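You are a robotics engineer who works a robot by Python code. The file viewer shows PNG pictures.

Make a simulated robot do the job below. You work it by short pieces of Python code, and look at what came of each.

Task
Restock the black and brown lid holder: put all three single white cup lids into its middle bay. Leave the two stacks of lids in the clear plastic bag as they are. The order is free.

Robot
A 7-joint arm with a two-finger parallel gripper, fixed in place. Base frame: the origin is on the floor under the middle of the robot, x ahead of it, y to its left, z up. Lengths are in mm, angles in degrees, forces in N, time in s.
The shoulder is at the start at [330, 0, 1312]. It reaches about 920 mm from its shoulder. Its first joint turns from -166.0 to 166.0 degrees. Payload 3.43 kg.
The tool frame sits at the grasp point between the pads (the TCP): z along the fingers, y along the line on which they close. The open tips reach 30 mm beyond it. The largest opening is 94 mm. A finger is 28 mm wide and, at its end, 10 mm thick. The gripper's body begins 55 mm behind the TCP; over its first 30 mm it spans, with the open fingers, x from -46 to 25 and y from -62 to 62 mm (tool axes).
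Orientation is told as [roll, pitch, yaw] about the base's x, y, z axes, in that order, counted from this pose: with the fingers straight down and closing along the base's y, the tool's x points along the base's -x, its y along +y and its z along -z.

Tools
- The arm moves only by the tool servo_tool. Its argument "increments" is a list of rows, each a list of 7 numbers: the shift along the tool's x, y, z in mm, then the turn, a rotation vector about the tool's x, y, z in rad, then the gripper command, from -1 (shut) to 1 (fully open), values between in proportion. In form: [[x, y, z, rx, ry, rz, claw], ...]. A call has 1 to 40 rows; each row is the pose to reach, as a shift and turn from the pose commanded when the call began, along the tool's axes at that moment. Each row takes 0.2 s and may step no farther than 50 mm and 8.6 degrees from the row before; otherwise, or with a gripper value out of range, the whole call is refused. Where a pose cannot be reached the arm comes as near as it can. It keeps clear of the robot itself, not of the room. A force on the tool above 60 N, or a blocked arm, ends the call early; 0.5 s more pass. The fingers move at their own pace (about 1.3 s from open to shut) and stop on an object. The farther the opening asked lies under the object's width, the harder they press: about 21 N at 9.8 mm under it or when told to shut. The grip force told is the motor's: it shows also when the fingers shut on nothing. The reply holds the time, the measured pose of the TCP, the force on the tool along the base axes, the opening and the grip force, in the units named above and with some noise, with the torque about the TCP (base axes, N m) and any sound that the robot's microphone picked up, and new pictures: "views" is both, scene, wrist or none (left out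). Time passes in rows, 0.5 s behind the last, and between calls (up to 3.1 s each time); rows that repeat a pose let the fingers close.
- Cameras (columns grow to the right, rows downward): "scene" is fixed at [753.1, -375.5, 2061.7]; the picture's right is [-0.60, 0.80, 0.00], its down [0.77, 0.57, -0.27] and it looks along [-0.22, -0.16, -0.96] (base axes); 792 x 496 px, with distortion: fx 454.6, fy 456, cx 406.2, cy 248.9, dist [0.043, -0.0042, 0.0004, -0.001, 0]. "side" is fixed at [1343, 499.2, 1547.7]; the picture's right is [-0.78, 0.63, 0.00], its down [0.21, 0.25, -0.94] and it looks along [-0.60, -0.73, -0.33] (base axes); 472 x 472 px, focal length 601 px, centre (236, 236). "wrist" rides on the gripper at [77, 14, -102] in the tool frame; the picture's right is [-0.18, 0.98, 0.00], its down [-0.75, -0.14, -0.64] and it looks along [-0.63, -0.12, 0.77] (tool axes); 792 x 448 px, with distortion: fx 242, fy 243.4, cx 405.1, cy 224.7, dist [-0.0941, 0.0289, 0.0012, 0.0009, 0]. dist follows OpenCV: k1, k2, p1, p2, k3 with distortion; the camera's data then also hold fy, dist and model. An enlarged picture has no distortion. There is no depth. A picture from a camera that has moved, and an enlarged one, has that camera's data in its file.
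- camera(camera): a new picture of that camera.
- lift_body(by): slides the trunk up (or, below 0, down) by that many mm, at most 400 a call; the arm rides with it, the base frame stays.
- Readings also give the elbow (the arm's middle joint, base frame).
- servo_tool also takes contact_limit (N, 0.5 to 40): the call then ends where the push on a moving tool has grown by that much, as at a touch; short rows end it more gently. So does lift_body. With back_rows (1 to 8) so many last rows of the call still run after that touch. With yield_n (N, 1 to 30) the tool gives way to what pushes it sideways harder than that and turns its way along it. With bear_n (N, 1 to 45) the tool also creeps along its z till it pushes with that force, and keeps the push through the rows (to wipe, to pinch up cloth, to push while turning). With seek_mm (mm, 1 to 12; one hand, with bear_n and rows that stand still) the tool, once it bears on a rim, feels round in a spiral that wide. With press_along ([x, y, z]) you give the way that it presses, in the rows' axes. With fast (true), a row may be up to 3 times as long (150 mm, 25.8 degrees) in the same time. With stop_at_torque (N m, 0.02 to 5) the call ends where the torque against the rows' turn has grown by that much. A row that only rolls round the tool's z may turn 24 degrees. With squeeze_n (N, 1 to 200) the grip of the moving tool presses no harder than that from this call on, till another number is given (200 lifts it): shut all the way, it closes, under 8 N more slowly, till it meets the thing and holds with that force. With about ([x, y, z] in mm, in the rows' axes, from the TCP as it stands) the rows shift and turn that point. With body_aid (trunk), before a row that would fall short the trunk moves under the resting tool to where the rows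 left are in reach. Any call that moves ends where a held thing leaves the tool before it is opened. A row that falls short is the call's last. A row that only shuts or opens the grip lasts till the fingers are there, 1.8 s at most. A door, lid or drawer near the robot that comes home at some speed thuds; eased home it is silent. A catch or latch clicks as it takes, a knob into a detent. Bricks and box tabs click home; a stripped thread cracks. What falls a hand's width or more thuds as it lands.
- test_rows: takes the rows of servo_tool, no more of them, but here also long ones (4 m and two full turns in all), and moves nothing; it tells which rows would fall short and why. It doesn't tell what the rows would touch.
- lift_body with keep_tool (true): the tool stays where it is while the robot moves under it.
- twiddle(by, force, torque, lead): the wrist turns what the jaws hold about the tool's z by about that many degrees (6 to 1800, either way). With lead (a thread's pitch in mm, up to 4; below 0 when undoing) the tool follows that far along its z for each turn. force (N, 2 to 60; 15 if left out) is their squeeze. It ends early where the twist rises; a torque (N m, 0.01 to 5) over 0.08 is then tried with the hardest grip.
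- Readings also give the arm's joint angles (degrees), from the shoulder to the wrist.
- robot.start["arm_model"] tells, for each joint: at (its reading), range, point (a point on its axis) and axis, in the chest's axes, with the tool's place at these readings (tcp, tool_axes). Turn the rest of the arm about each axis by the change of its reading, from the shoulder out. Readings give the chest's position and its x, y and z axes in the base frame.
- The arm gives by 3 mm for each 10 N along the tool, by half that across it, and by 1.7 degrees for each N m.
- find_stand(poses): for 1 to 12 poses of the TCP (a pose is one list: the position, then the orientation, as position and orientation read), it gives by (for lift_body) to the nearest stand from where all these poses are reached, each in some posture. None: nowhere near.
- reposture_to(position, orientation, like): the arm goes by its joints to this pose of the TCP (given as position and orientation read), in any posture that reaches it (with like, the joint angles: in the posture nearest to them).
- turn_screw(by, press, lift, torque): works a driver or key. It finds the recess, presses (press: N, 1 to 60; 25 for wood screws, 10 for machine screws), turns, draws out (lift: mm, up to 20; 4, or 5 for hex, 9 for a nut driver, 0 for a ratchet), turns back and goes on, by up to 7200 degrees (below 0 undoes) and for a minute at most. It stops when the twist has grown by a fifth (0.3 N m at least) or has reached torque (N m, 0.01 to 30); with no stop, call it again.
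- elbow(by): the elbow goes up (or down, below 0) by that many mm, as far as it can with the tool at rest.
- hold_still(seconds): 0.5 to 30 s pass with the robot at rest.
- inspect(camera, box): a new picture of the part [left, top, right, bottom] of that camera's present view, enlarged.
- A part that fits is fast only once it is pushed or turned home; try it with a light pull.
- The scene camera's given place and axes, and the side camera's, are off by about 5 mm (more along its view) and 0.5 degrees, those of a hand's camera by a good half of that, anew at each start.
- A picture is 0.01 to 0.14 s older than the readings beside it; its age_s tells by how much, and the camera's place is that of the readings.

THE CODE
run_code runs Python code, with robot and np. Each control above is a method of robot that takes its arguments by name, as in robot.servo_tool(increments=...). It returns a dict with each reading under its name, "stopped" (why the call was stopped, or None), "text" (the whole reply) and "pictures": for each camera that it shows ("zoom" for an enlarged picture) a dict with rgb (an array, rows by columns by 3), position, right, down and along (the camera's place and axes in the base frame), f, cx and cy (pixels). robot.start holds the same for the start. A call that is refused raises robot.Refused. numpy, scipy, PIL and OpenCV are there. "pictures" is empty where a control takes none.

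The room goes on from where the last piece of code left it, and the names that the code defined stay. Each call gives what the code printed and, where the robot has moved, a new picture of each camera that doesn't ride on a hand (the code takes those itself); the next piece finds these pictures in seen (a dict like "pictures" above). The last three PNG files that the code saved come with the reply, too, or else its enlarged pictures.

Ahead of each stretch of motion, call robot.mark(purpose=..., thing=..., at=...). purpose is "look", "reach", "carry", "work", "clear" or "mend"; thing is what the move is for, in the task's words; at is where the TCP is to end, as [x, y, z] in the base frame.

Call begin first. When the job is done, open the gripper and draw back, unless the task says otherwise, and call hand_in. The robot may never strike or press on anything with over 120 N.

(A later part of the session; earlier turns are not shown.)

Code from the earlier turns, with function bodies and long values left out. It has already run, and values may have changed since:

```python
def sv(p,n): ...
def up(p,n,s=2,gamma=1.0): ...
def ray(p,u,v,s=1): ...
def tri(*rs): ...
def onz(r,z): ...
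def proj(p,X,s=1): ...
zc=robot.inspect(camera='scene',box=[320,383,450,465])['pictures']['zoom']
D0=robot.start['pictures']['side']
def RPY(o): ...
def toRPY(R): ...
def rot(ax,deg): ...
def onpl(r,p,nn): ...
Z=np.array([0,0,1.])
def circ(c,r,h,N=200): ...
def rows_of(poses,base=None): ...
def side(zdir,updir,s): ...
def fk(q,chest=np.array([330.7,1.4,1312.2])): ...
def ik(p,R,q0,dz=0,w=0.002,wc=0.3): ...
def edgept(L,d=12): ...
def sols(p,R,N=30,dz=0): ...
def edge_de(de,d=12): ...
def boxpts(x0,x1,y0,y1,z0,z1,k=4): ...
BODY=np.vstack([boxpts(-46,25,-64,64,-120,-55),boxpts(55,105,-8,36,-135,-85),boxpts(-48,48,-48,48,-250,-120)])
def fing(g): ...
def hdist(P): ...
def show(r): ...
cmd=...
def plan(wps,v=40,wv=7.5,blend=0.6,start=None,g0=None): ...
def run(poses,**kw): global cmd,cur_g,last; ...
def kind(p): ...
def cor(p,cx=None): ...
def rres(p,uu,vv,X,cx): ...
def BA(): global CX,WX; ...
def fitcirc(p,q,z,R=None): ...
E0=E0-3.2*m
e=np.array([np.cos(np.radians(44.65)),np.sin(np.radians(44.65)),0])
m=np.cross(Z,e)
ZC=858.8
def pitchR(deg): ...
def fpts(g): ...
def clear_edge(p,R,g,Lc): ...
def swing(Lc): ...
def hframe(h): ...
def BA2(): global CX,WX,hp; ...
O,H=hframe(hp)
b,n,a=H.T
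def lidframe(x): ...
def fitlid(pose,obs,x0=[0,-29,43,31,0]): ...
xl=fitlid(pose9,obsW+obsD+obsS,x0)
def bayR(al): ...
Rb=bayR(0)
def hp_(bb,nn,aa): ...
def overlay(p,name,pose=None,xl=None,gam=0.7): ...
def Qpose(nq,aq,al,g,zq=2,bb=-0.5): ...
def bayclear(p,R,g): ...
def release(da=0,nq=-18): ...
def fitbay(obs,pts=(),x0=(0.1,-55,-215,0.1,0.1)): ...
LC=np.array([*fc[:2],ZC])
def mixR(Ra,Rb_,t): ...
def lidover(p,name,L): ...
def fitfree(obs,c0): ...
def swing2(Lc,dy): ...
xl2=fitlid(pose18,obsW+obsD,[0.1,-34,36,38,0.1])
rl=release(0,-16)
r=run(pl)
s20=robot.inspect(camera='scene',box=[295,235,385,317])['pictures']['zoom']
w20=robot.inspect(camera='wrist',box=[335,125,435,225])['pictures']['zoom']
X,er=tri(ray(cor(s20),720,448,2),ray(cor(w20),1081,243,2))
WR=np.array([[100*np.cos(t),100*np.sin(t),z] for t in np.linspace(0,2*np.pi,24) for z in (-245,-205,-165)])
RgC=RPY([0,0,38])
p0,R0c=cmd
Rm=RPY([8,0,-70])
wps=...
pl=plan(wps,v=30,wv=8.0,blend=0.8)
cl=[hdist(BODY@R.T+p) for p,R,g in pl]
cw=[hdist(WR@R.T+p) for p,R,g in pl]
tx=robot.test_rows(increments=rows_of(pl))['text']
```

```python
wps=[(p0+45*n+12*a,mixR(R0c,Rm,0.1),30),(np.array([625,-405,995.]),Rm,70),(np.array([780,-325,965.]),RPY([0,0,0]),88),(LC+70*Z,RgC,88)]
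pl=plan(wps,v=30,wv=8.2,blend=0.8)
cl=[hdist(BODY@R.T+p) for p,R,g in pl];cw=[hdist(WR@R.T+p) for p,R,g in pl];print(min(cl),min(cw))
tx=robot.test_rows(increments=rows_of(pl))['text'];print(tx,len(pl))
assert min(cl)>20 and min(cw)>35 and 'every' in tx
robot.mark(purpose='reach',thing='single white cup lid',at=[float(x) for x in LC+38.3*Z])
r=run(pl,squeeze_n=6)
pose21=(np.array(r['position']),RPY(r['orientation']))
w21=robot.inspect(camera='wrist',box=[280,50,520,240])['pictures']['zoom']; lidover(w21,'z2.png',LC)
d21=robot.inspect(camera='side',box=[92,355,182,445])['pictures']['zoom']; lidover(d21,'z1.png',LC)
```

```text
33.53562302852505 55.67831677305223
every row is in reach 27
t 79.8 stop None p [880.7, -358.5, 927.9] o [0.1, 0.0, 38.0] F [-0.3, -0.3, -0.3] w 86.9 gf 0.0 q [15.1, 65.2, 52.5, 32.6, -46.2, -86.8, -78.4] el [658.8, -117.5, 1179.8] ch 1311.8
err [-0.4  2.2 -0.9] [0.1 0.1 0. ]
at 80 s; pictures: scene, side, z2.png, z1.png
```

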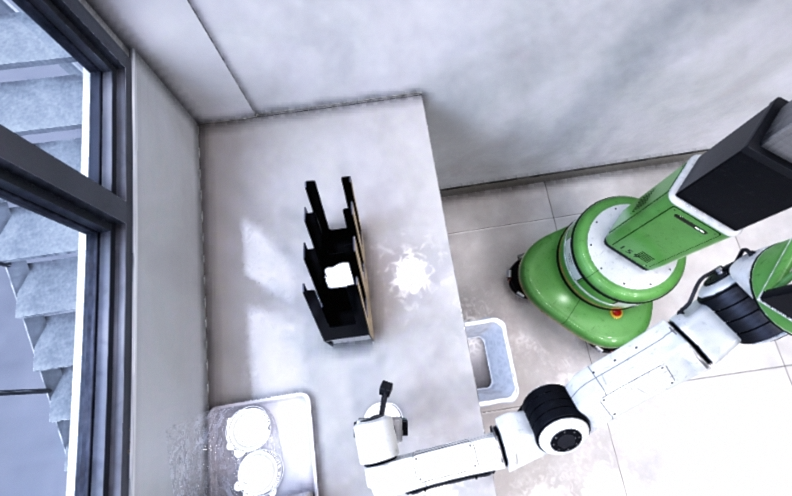

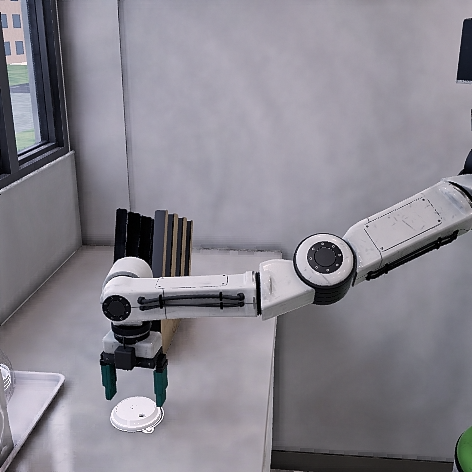

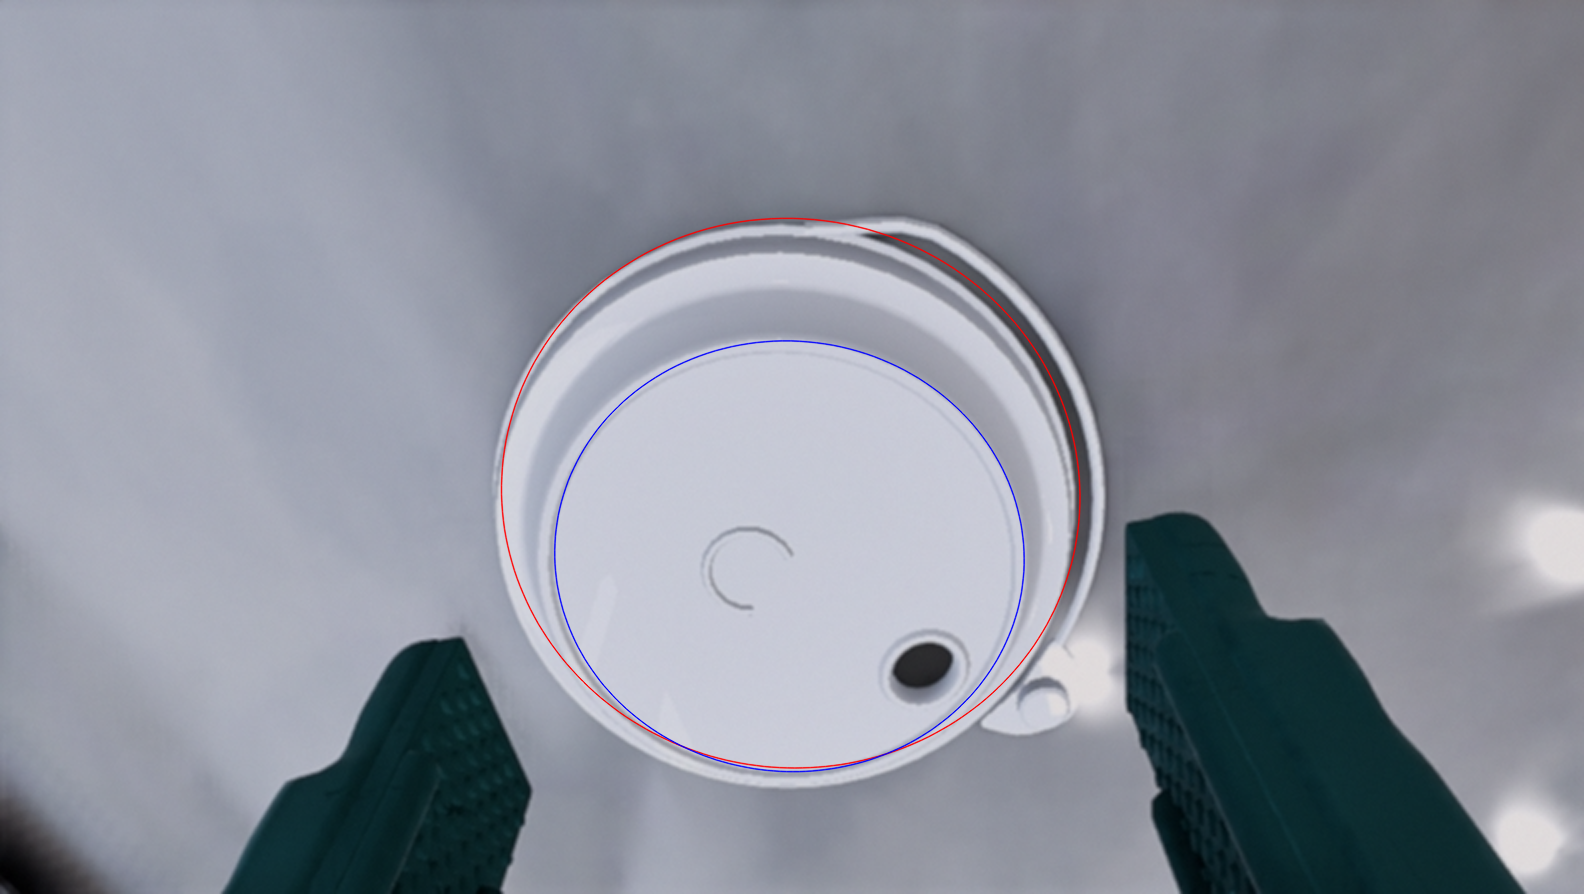

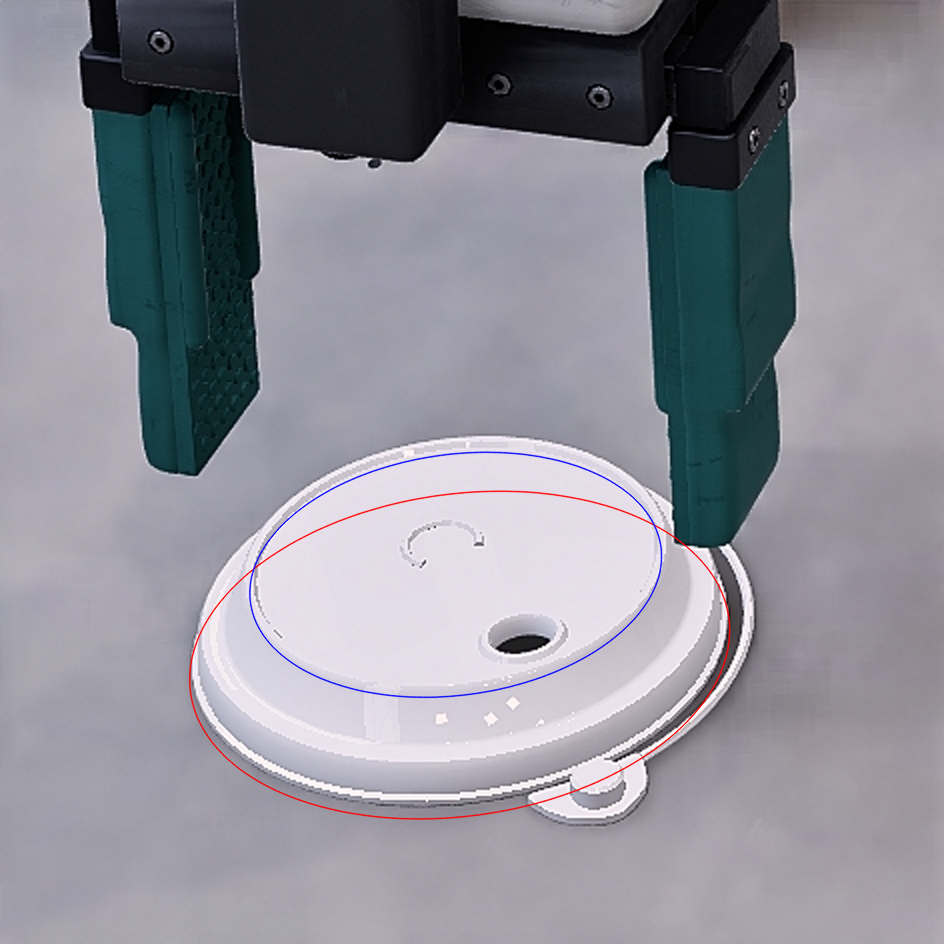

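```python
for sx,sy,uv in ((-1,-1,(194,475)),(1,-1,(259,387)),(-1,1,(674,542))): print(uv,proj(cor(d21),pose21[0]+pose21[1]@np.array([13.5*sx,sy*43.9,29.4]),2))
ob=[(w21,47.2,.5,[(495,495),(530,365),(640,262),(780,224),(940,268),(1030,365),(1075,500)]),(w21,35.2,16.7,[(552,560),(595,435),(690,368),(785,352),(900,385),(980,462),(1013,565),(790,773)])]
x=fitfree(ob,LC)
x=fitfree(ob+[(d21,47.3,.3,[(191,665),(225,745),(320,795),(420,803),(520,792),(650,738),(727,620)]),(d21,37.1,16.7,[(490,436),(360,460),(246,580),(300,662),(430,689),(600,645),(666,545),(600,458)])],LC)
f_,er=fitcirc(w21,ob[0][3],ZC+.5);f2,er=fitcirc(w21,ob[1][3],ZC+16.7);print(f_,f2)
LC2=np.array([*(f_[:2]+f2[:2])/2,ZC])
tabC=np.degrees(np.arctan2(*(onz(ray(cor(w21),1044,705,2),ZC+5.5)-LC2)[[1,0]]));print(LC2,tabC)
assert np.linalg.norm(LC2-LC)<4
r=run(plan([(LC2+55*Z,RgC,88),(LC2+38*Z,RgC,88)],v=10)+[(LC2+38*Z,RgC,68)]*2,squeeze_n=6)
pose22=(np.array(r['position']),RPY(r['orientation']))
w22=robot.inspect(camera='wrist',box=[280,70,520,260])['pictures']['zoom']; lidover(w22,'z2.png',pose22[0])
d22=robot.inspect(camera='side',box=[97,370,177,450])['pictures']['zoom']; up(d22,'z1.png',2,1.2)
```

```text
(194, 475) [[193.  475.5]]
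(259, 387) [[255.4 389. ]]
(674, 542) [[669.3 542.7]]
[ 0.3 -1.1  0.7  0.4 -0.3] res [ 0.2 -0.1 -0.3  0.1  0.4 -0.4  0.2 -0.   0.1 -0.   0.1 -0.  -0.2  0.1 -0.1]
[-0.2 -0.5  2.4 -0.1 -0.1] res [-0.  -0.1 -0.5 -0.2 -0.2 -1.1 -0.5  0.1  0.2 -0.  -0.1 -0.5 -0.8 -0.7 -0.6 -0.9 -0.4 -0.1 -0.6 -0.4 -0.1  0.2  0.1 -0.3 -1.2 -0.1  0.2  0.9  0.2
  0.3]
[ 882.6 -361.    47.5] [ 882.5 -361.3   35.4]
[ 882.5 -361.2  858.8] 85.67353739554893
t 82.7 stop None p [883.6, -362.0, 897.1] o [0.0, 0.2, 37.8] F [-0.2, -0.5, 3.1] w 76.9 gf 4.9 q [18.4, 65.2, 50.6, 24.1, -45.3, -81.5, -74.9] el [649.7, -139.0, 1178.1] ch 1311.7
err [ 1.1 -0.8  0.3] [-0.1  0.2 -0.2]
at 83 s; pictures: scene, side, z2.png, z1.png
```

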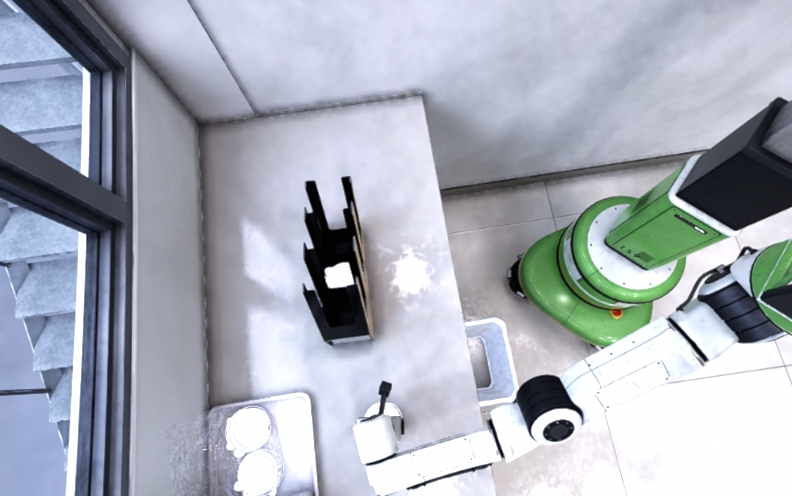

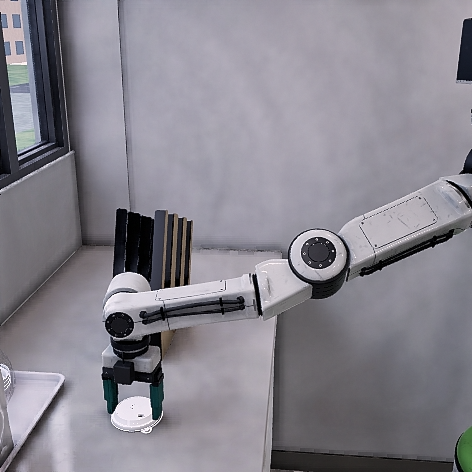

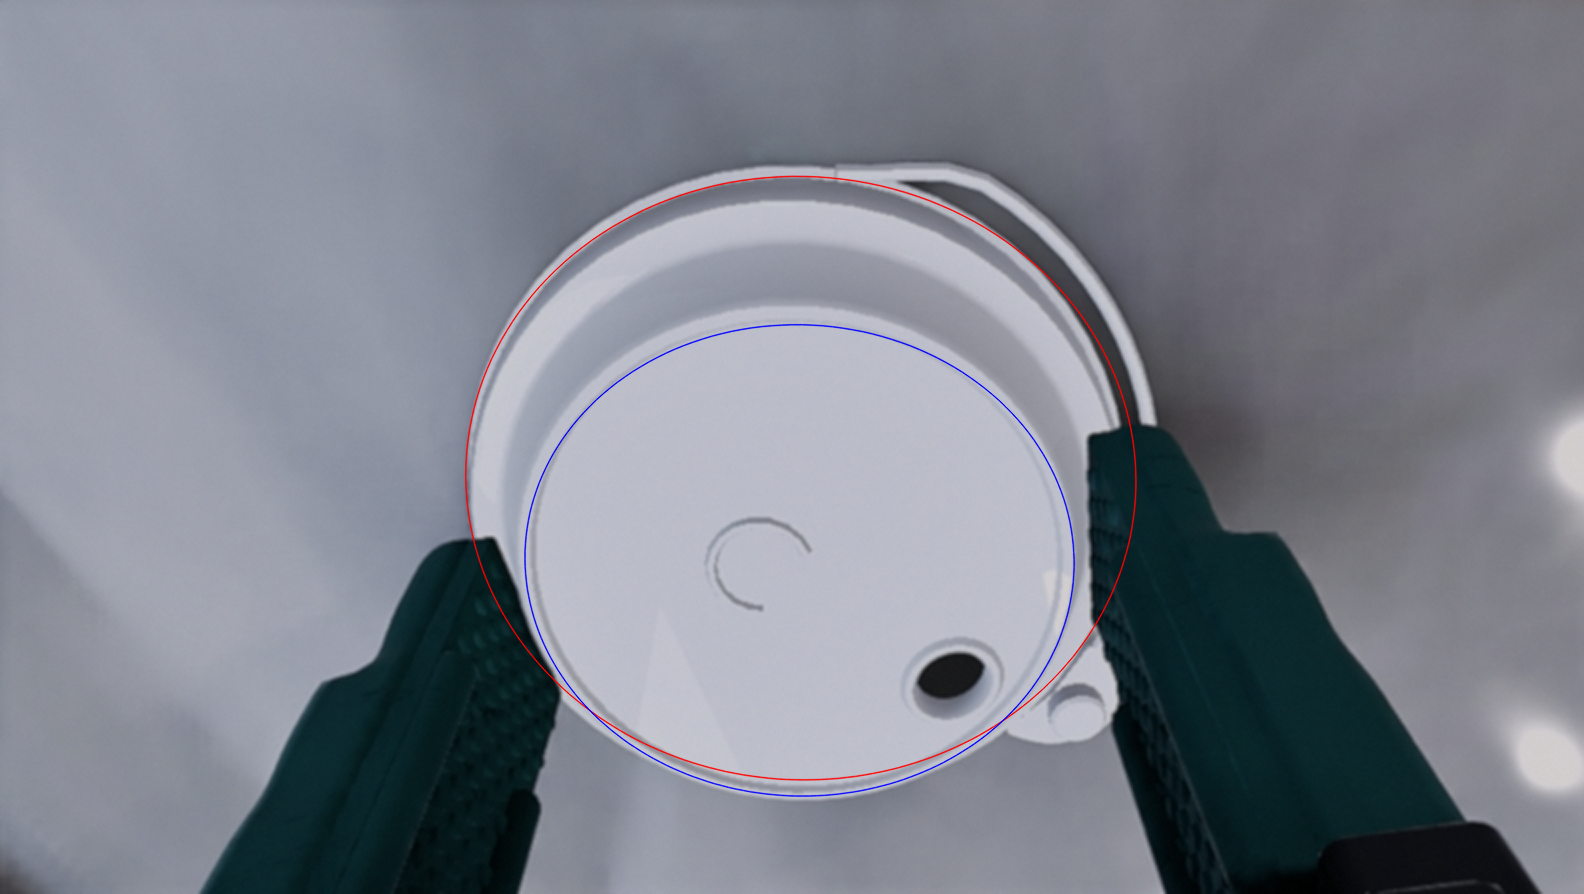

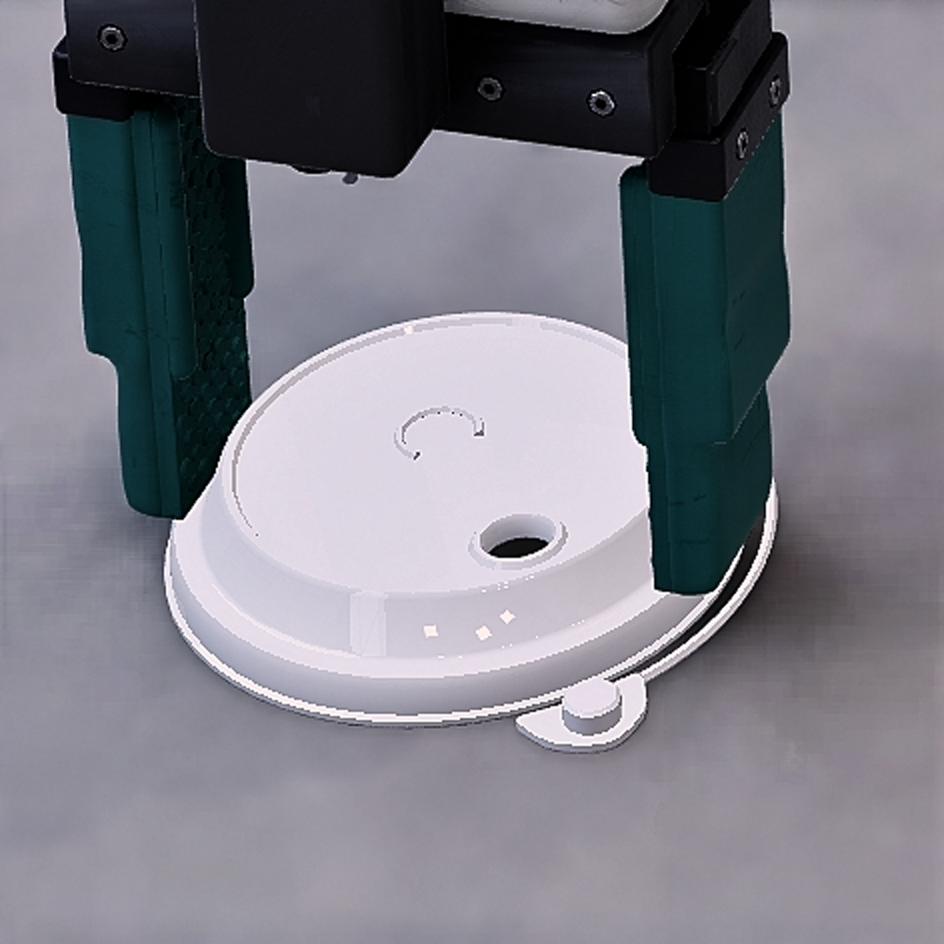

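```python
G=edge_de(-200,12.5)
yr=38+(270.65-360-tabC);print(yr)
Rr=RPY([0,0,yr])
zc2=ZC+49
wps=[(np.array([*LC2[:2],zc2]),RPY([0,0,35]),68),(np.array([760,-330,zc2]),RPY([0,0,-18]),68),(np.array([640,-365,zc2]),RPY([0,0,-72]),68),(np.array([520,-425,zc2]),RPY([0,0,-126]),68),(np.array([*G[:2],zc2-2]),Rr,68),(np.array([*G[:2],897.8]),Rr,68)]
pl=plan(wps,v=20,wv=8.0,blend=0.5)
cl=[hdist(BODY@R.T+p) for p,R,g in pl];cw=[hdist(WR@R.T+p) for p,R,g in pl];print(min(cl),min(cw),np.array([(p-E0)@m for p,R,g in pl]))
tx=robot.test_rows(increments=rows_of(pl))['text'];print(tx,len(pl))
assert min(cl)>30 and min(cw)>45 and 'every' in tx
robot.mark(purpose='carry',thing='single white cup lid',at=[float(x) for x in wps[-1][0]])
r=run(pl)
pose23=(np.array(r['position']),RPY(r['orientation']))
Lc=np.array([*pose23[0][:2],ZC]);print((Lc-E0)@m)
w23=robot.inspect(camera='wrist',box=[280,70,520,260])['pictures']['zoom']; lidover(w23,'z2.png',Lc)
d23=robot.inspect(camera='side',box=[230,290,310,370])['pictures']['zoom']; lidover(d23,'z1.png',Lc)
```

```text
-137.02353739554894
74.68577096568437 71.1841683951828 [-242.2 -231.3 -215.6 -199.5 -183.8 -167.8 -151.8 -137.3 -127.2 -118.5 -109.9 -101.2  -92.6  -84.   -76.2  -69.7  -63.7  -57.6  -51.6  -45.5  -39.4
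  -32.   -22.2  -14.2  -12.5]
every row is in reach 25
t 88.2 stop None p [479.7, -434.6, 897.7] o [0.0, 0.2, -137.1] F [0.3, 0.4, 0.3] w 76.2 gf 4.0 q [18.3, 59.7, 91.2, 91.3, -59.5, -89.7, 27.2] el [619.9, -135.0, 1124.0] ch 1311.3
err [ 0.2 -0.7 -0.1] [ 0.1 -0.1 -0.1]
-13.136832413900864
at 88 s; pictures: scene, side, z2.png, z1.png
```

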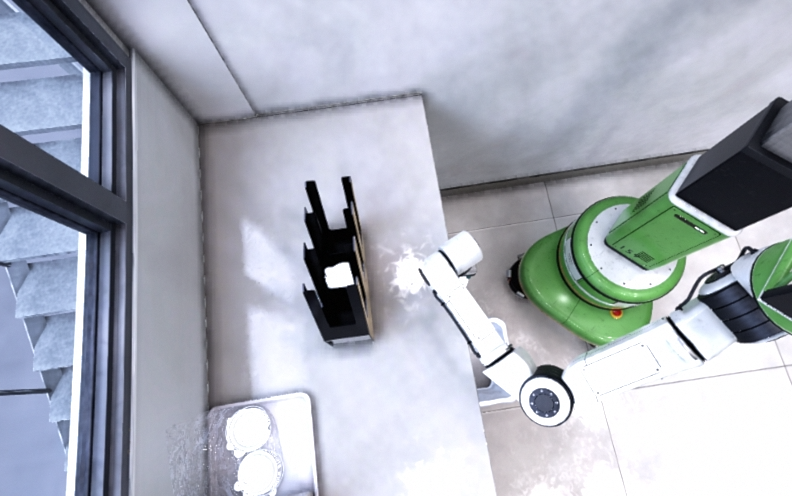

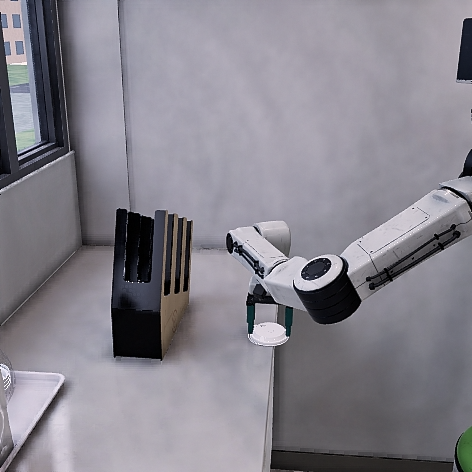

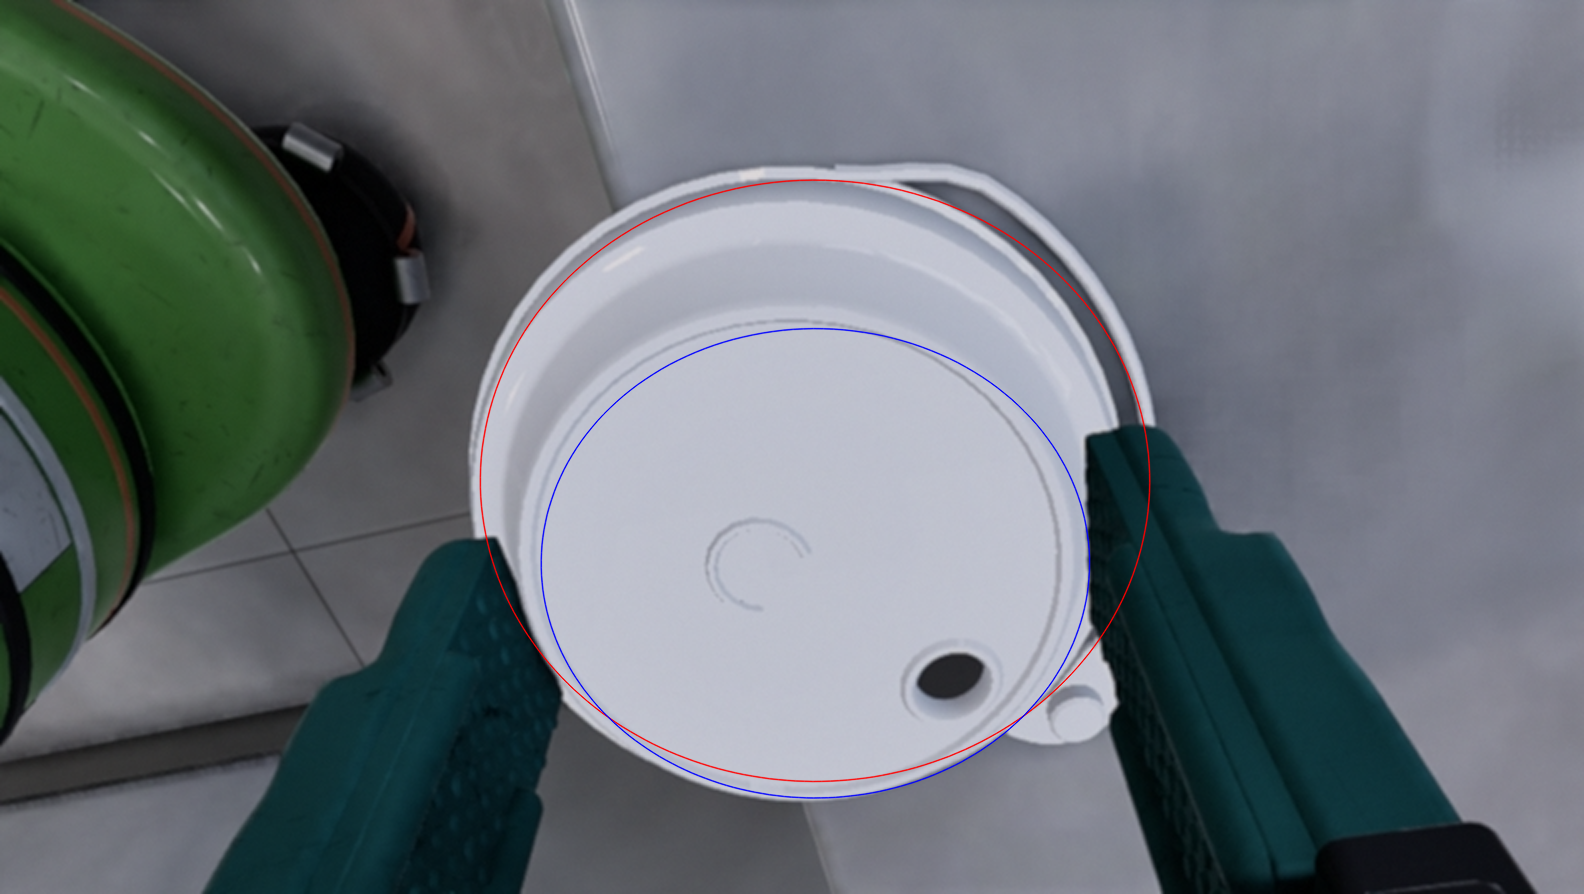

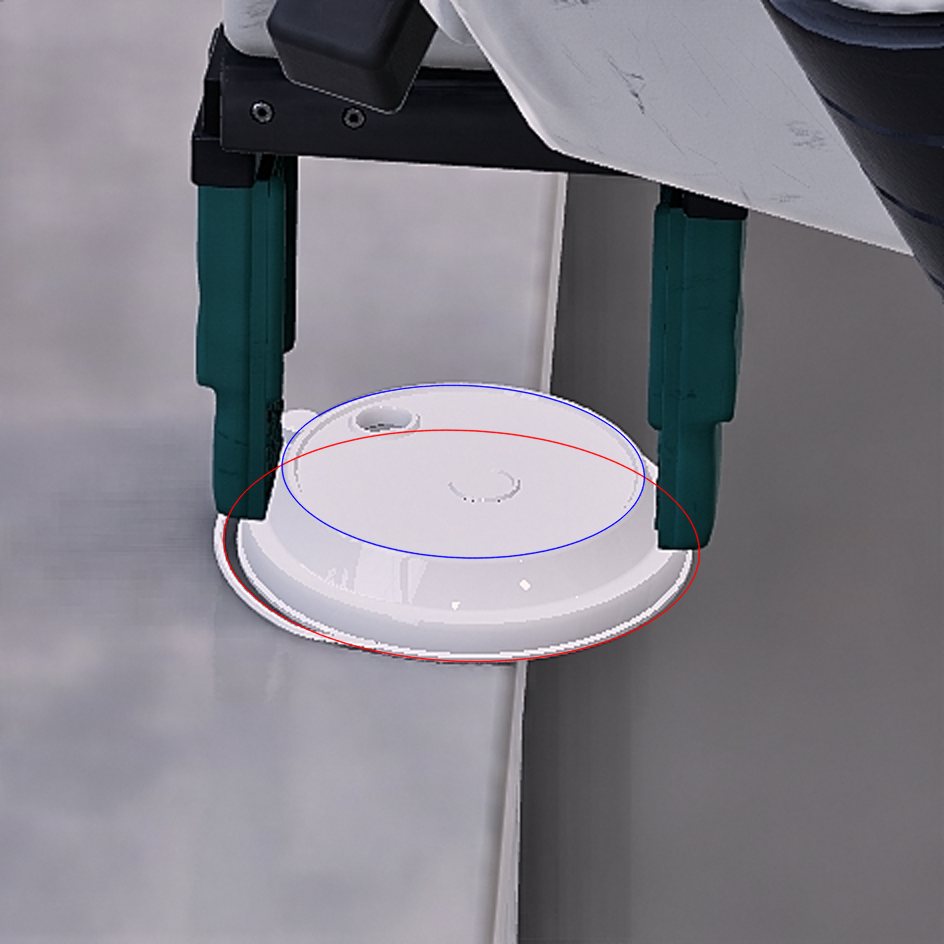

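```python
Lc=Lc+1.0*m+1.2*e
dy=toRPY(Rr)[2]+135.35
sw_=swing2(Lc,dy);sw_[-1]=(Lc+8.8*Z+48*m,pitchR(0),42)
pl=plan(sw_,v=22,wv=7.5,g0=88)
tx=robot.test_rows(increments=rows_of(pl))['text'];print(tx);assert 'every' in tx
robot.mark(purpose='clear',thing='single white cup lid',at=[float(x) for x in cmd[0]])
r=run([(cmd[0],cmd[1],88)])
robot.mark(purpose='reach',thing='single white cup lid',at=[float(x) for x in sw_[-1][0]])
r=run(pl)
pose24=(np.array(r['position']),RPY(r['orientation']))
s24=robot.inspect(camera='scene',box=[400,235,530,317])['pictures']['zoom']; lidover(s24,'z1.png',Lc)
w24=robot.inspect(camera='wrist',box=[260,70,540,280])['pictures']['zoom']; lidover(w24,'z2.png',Lc)
print((Lc-pose24[0])@pose24[1])
```

```text
every row is in reach
t 88.9 stop None p [479.7, -433.2, 898.9] o [0.0, 0.2, -137.1] F [0.0, 0.8, -0.3] w 88.7 gf 0.0 q [18.2, 59.7, 91.3, 91.4, -59.5, -89.7, 27.1] el [624.3, -135.4, 1123.8] ch 1311.3
err [0.2 0.7 1.1] [ 0.1 -0.1 -0.1]
t 92.4 stop None p [444.2, -398.1, 866.8] o [90.2, -0.2, -135.5] F [0.9, 0.0, 0.3] w 46.6 gf 0.0 q [19.7, 47.3, 133.4, 109.3, 51.8, -108.6, -15.5] el [560.7, -112.1, 1039.9] ch 1311.1
err [-1.9  0.8 -0.8] [-0.3  0.  -0.1]
[ 1.  -8.2 49.9]
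at 92 s; pictures: scene, side, z1.png, z2.png
```

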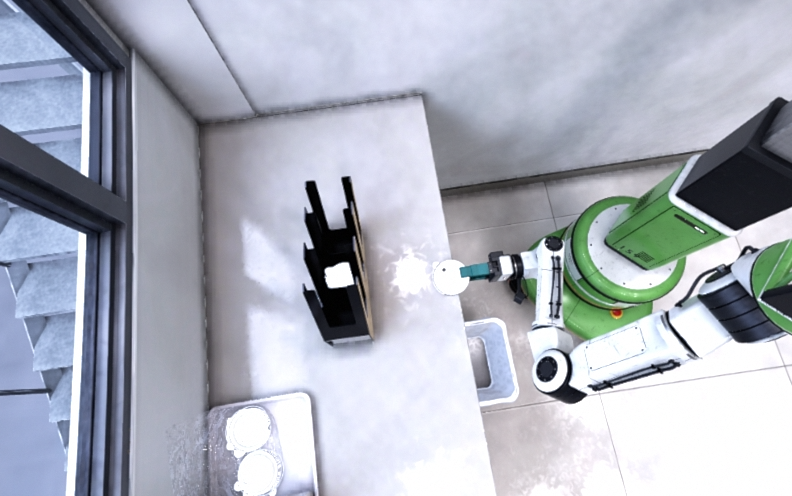

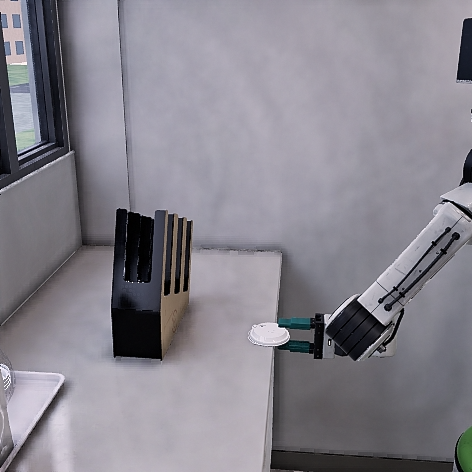

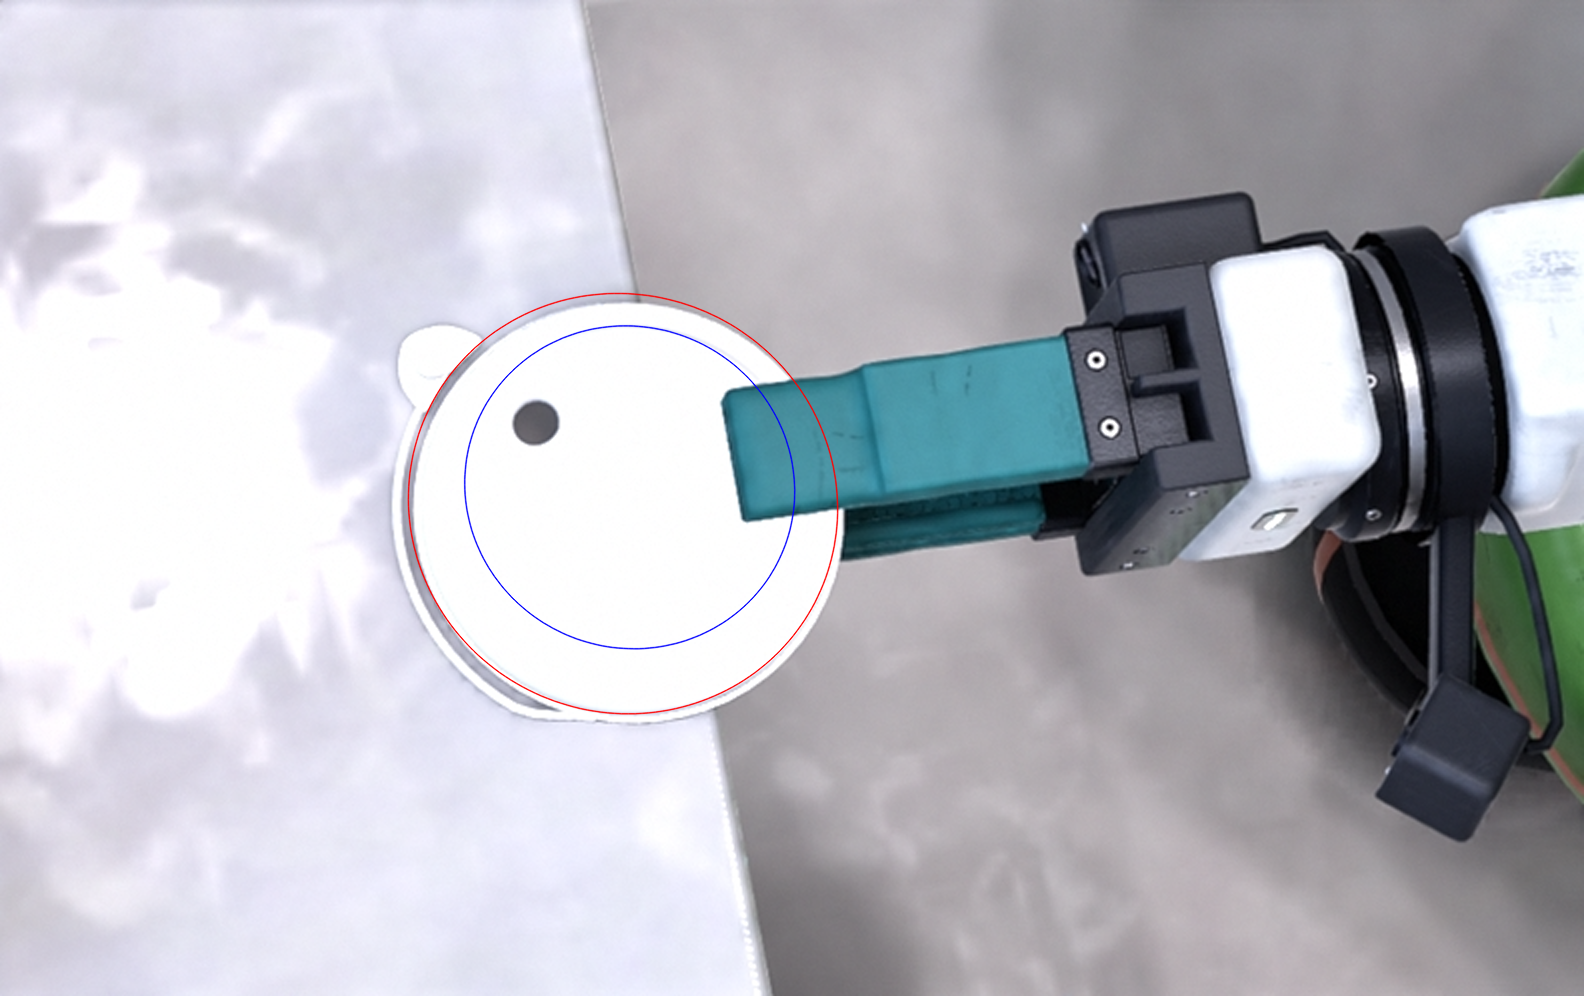

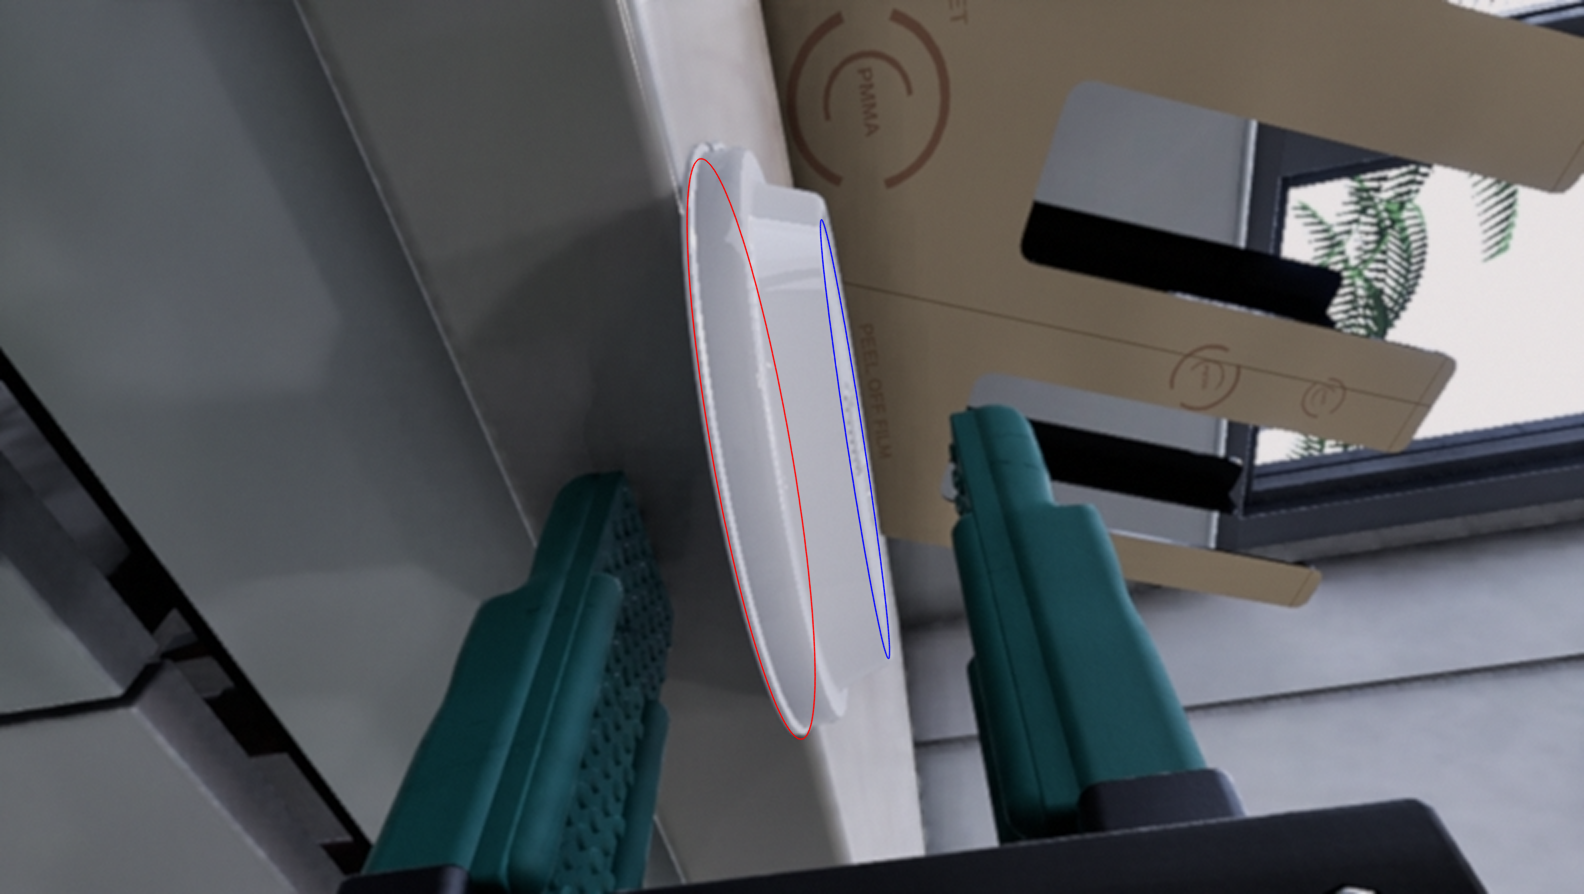

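```python
p0=cmd[0]-2*m+1.2*e;Rp=cmd[1]
r=run([(p0,Rp,28),(p0,Rp,4)],squeeze_n=8)
robot.mark(purpose='carry',thing='single white cup lid',at=[float(x) for x in hp_(0,-25,-137)])
if r['width']<20:
    r=run([(p0+2*Z,Rp,4),(p0+7*Z,Rp,4),(p0+14*Z-1*m,Rp,4),(p0+23*Z-3*m,Rp,4),(p0+32*Z-6*m,Rp,4),(p0+40*Z-10*m,Rp,4),(p0+45*Z-14*m,Rp,4)])
    if r['width']<11.8 and r['gripper_force']>3:
        p0=cmd[0].copy()
        pl=plan([(p0+25*Z-25*m,cmd[1],4),(hp_(0,125,78),Rb,4),(hp_(-0.5,-16,84),Rb,4)],v=32,wv=6,blend=0.9)
        r=run(pl)
pose25=(np.array(r['position']),RPY(r['orientation']));print((pose25[0]-O)@H)
w25=robot.inspect(camera='wrist',box=[290,105,430,245])['pictures']['zoom']; overlay(w25,'z2.png',pose25,xl2,1)
c=proj(D0,pose25[0]+pose25[1]@xl[:3])[0]
d25=robot.inspect(camera='side',box=[int(c[0]-35),int(c[1]-40),int(c[0]+45),int(c[1]+40)])['pictures']['zoom']; overlay(d25,'z1.png',pose25,xl2,1.3)
```

```text
t 94.4 stop None p [446.7, -398.5, 867.8] o [90.0, -0.1, -135.4] F [-0.5, 0.5, 0.0] w 17.9 gf 7.5 q [18.0, 46.7, 133.3, 109.9, 52.7, -107.2, -14.4] el [558.8, -103.7, 1040.7] ch 1310.8
err [-1.7  1.   0.2] [-0.1  0.1 -0. ]
t 96.3 stop None p [457.4, -409.8, 913.6] o [90.1, -0.2, -135.2] F [-0.3, 1.4, 2.6] w 12.2 gf 7.0 q [7.3, 43.9, 129.6, 117.7, 57.3, -99.0, -3.4] el [564.9, -56.8, 1028.9] ch 1311.2
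err [-0.8 -0.4  1. ] [-0.2  0.1  0.2]
[   5.8  255.8 -223.6]
at 96 s; pictures: scene, side, z2.png, z1.png
```

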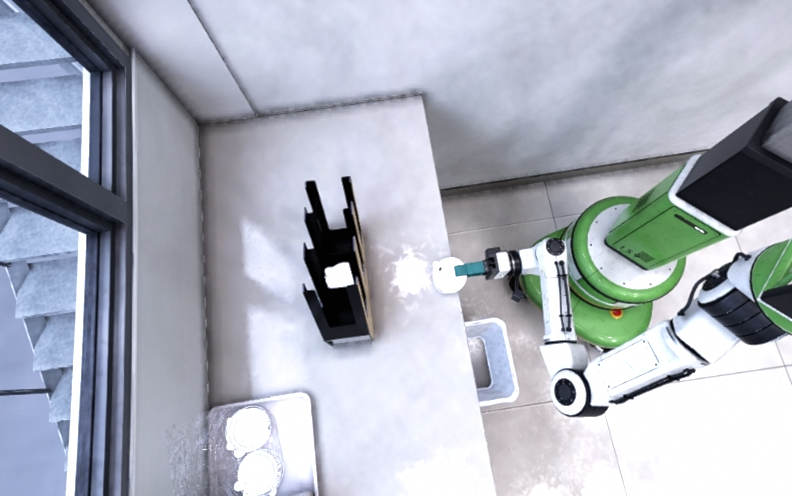

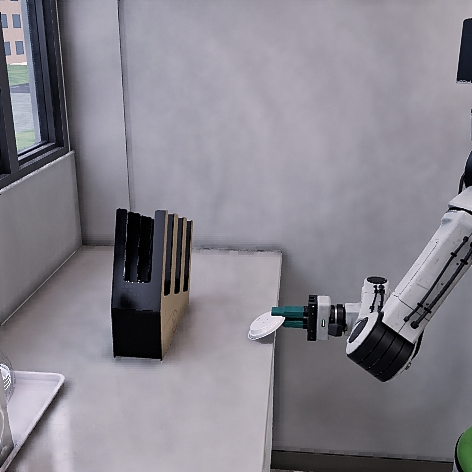

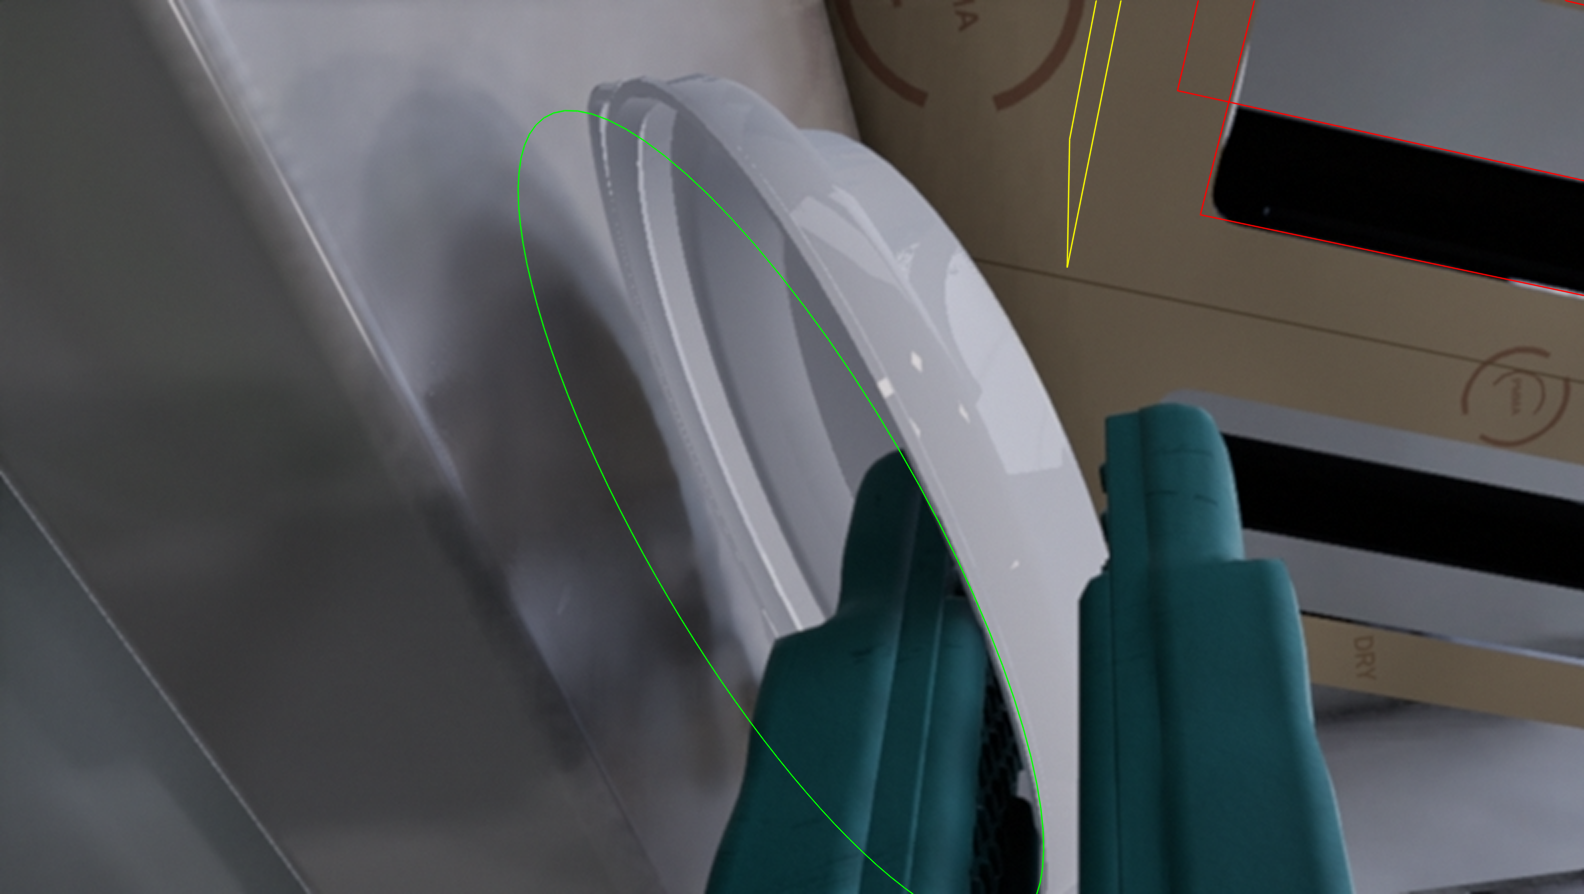

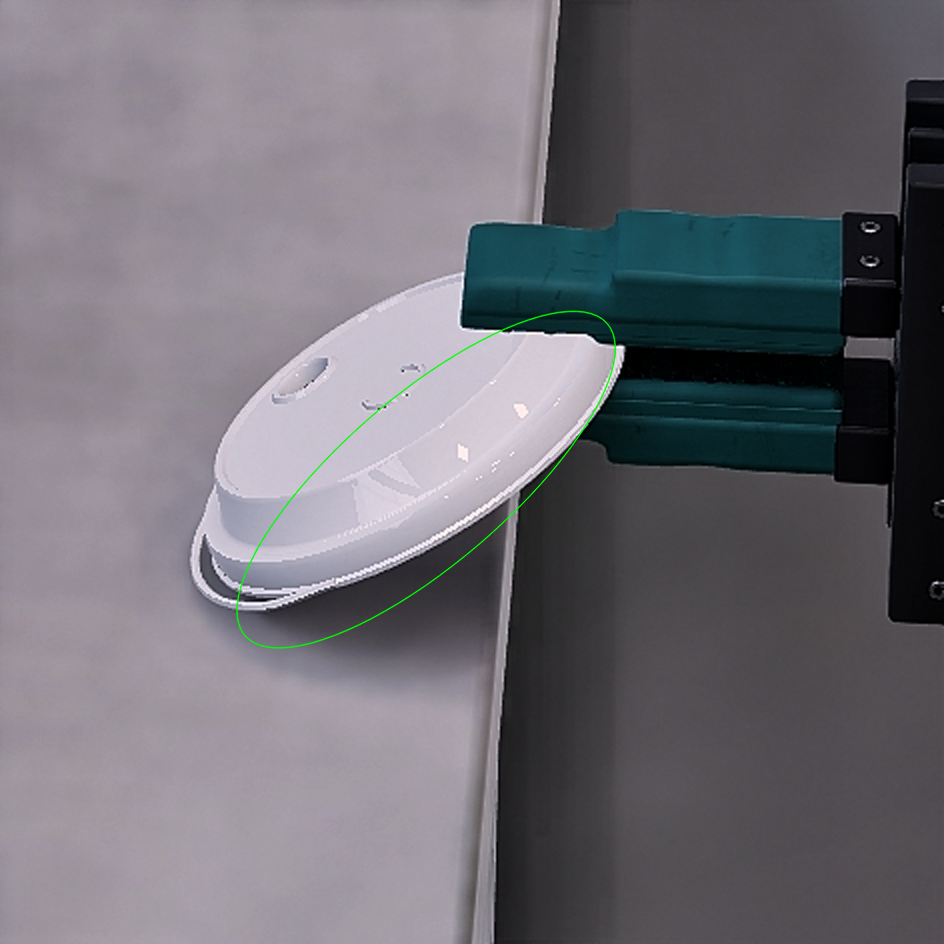

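```python
p0=cmd[0].copy()
pl=plan([(p0+25*Z-25*m,cmd[1],4),(hp_(0,125,78),Rb,4),(hp_(-0.5,-16,84),Rb,4)],v=32,wv=6,blend=0.9)
r=run(pl)
pose25=(np.array(r['position']),RPY(r['orientation']));print((pose25[0]-O)@H)
w25=robot.inspect(camera='wrist',box=[290,105,430,245])['pictures']['zoom']; overlay(w25,'z2.png',pose25,xl2,1)
c=proj(D0,pose25[0]+pose25[1]@xl[:3])[0]
d25=robot.inspect(camera='side',box=[int(c[0]-35),int(c[1]-40),int(c[0]+45),int(c[1]+40)])['pictures']['zoom']; overlay(d25,'z1.png',pose25,xl2,1.3)
```

```text
t 100.5 stop None p [556.6, -689.4, 1196.4] o [90.2, 21.8, -136.5] F [-0.3, 0.4, 0.2] w 11.1 gf 9.3 q [38.5, 67.2, 73.1, 92.4, 19.6, -77.9, 38.7] el [580.5, -246.3, 1176.4] ch 1310.8
err [0.1 1.2 0.2] [-0.3  0.1 -0.1]
[  0.4 -15.2  83.9]
at 100 s; pictures: scene, side, z2.png, z1.png
```

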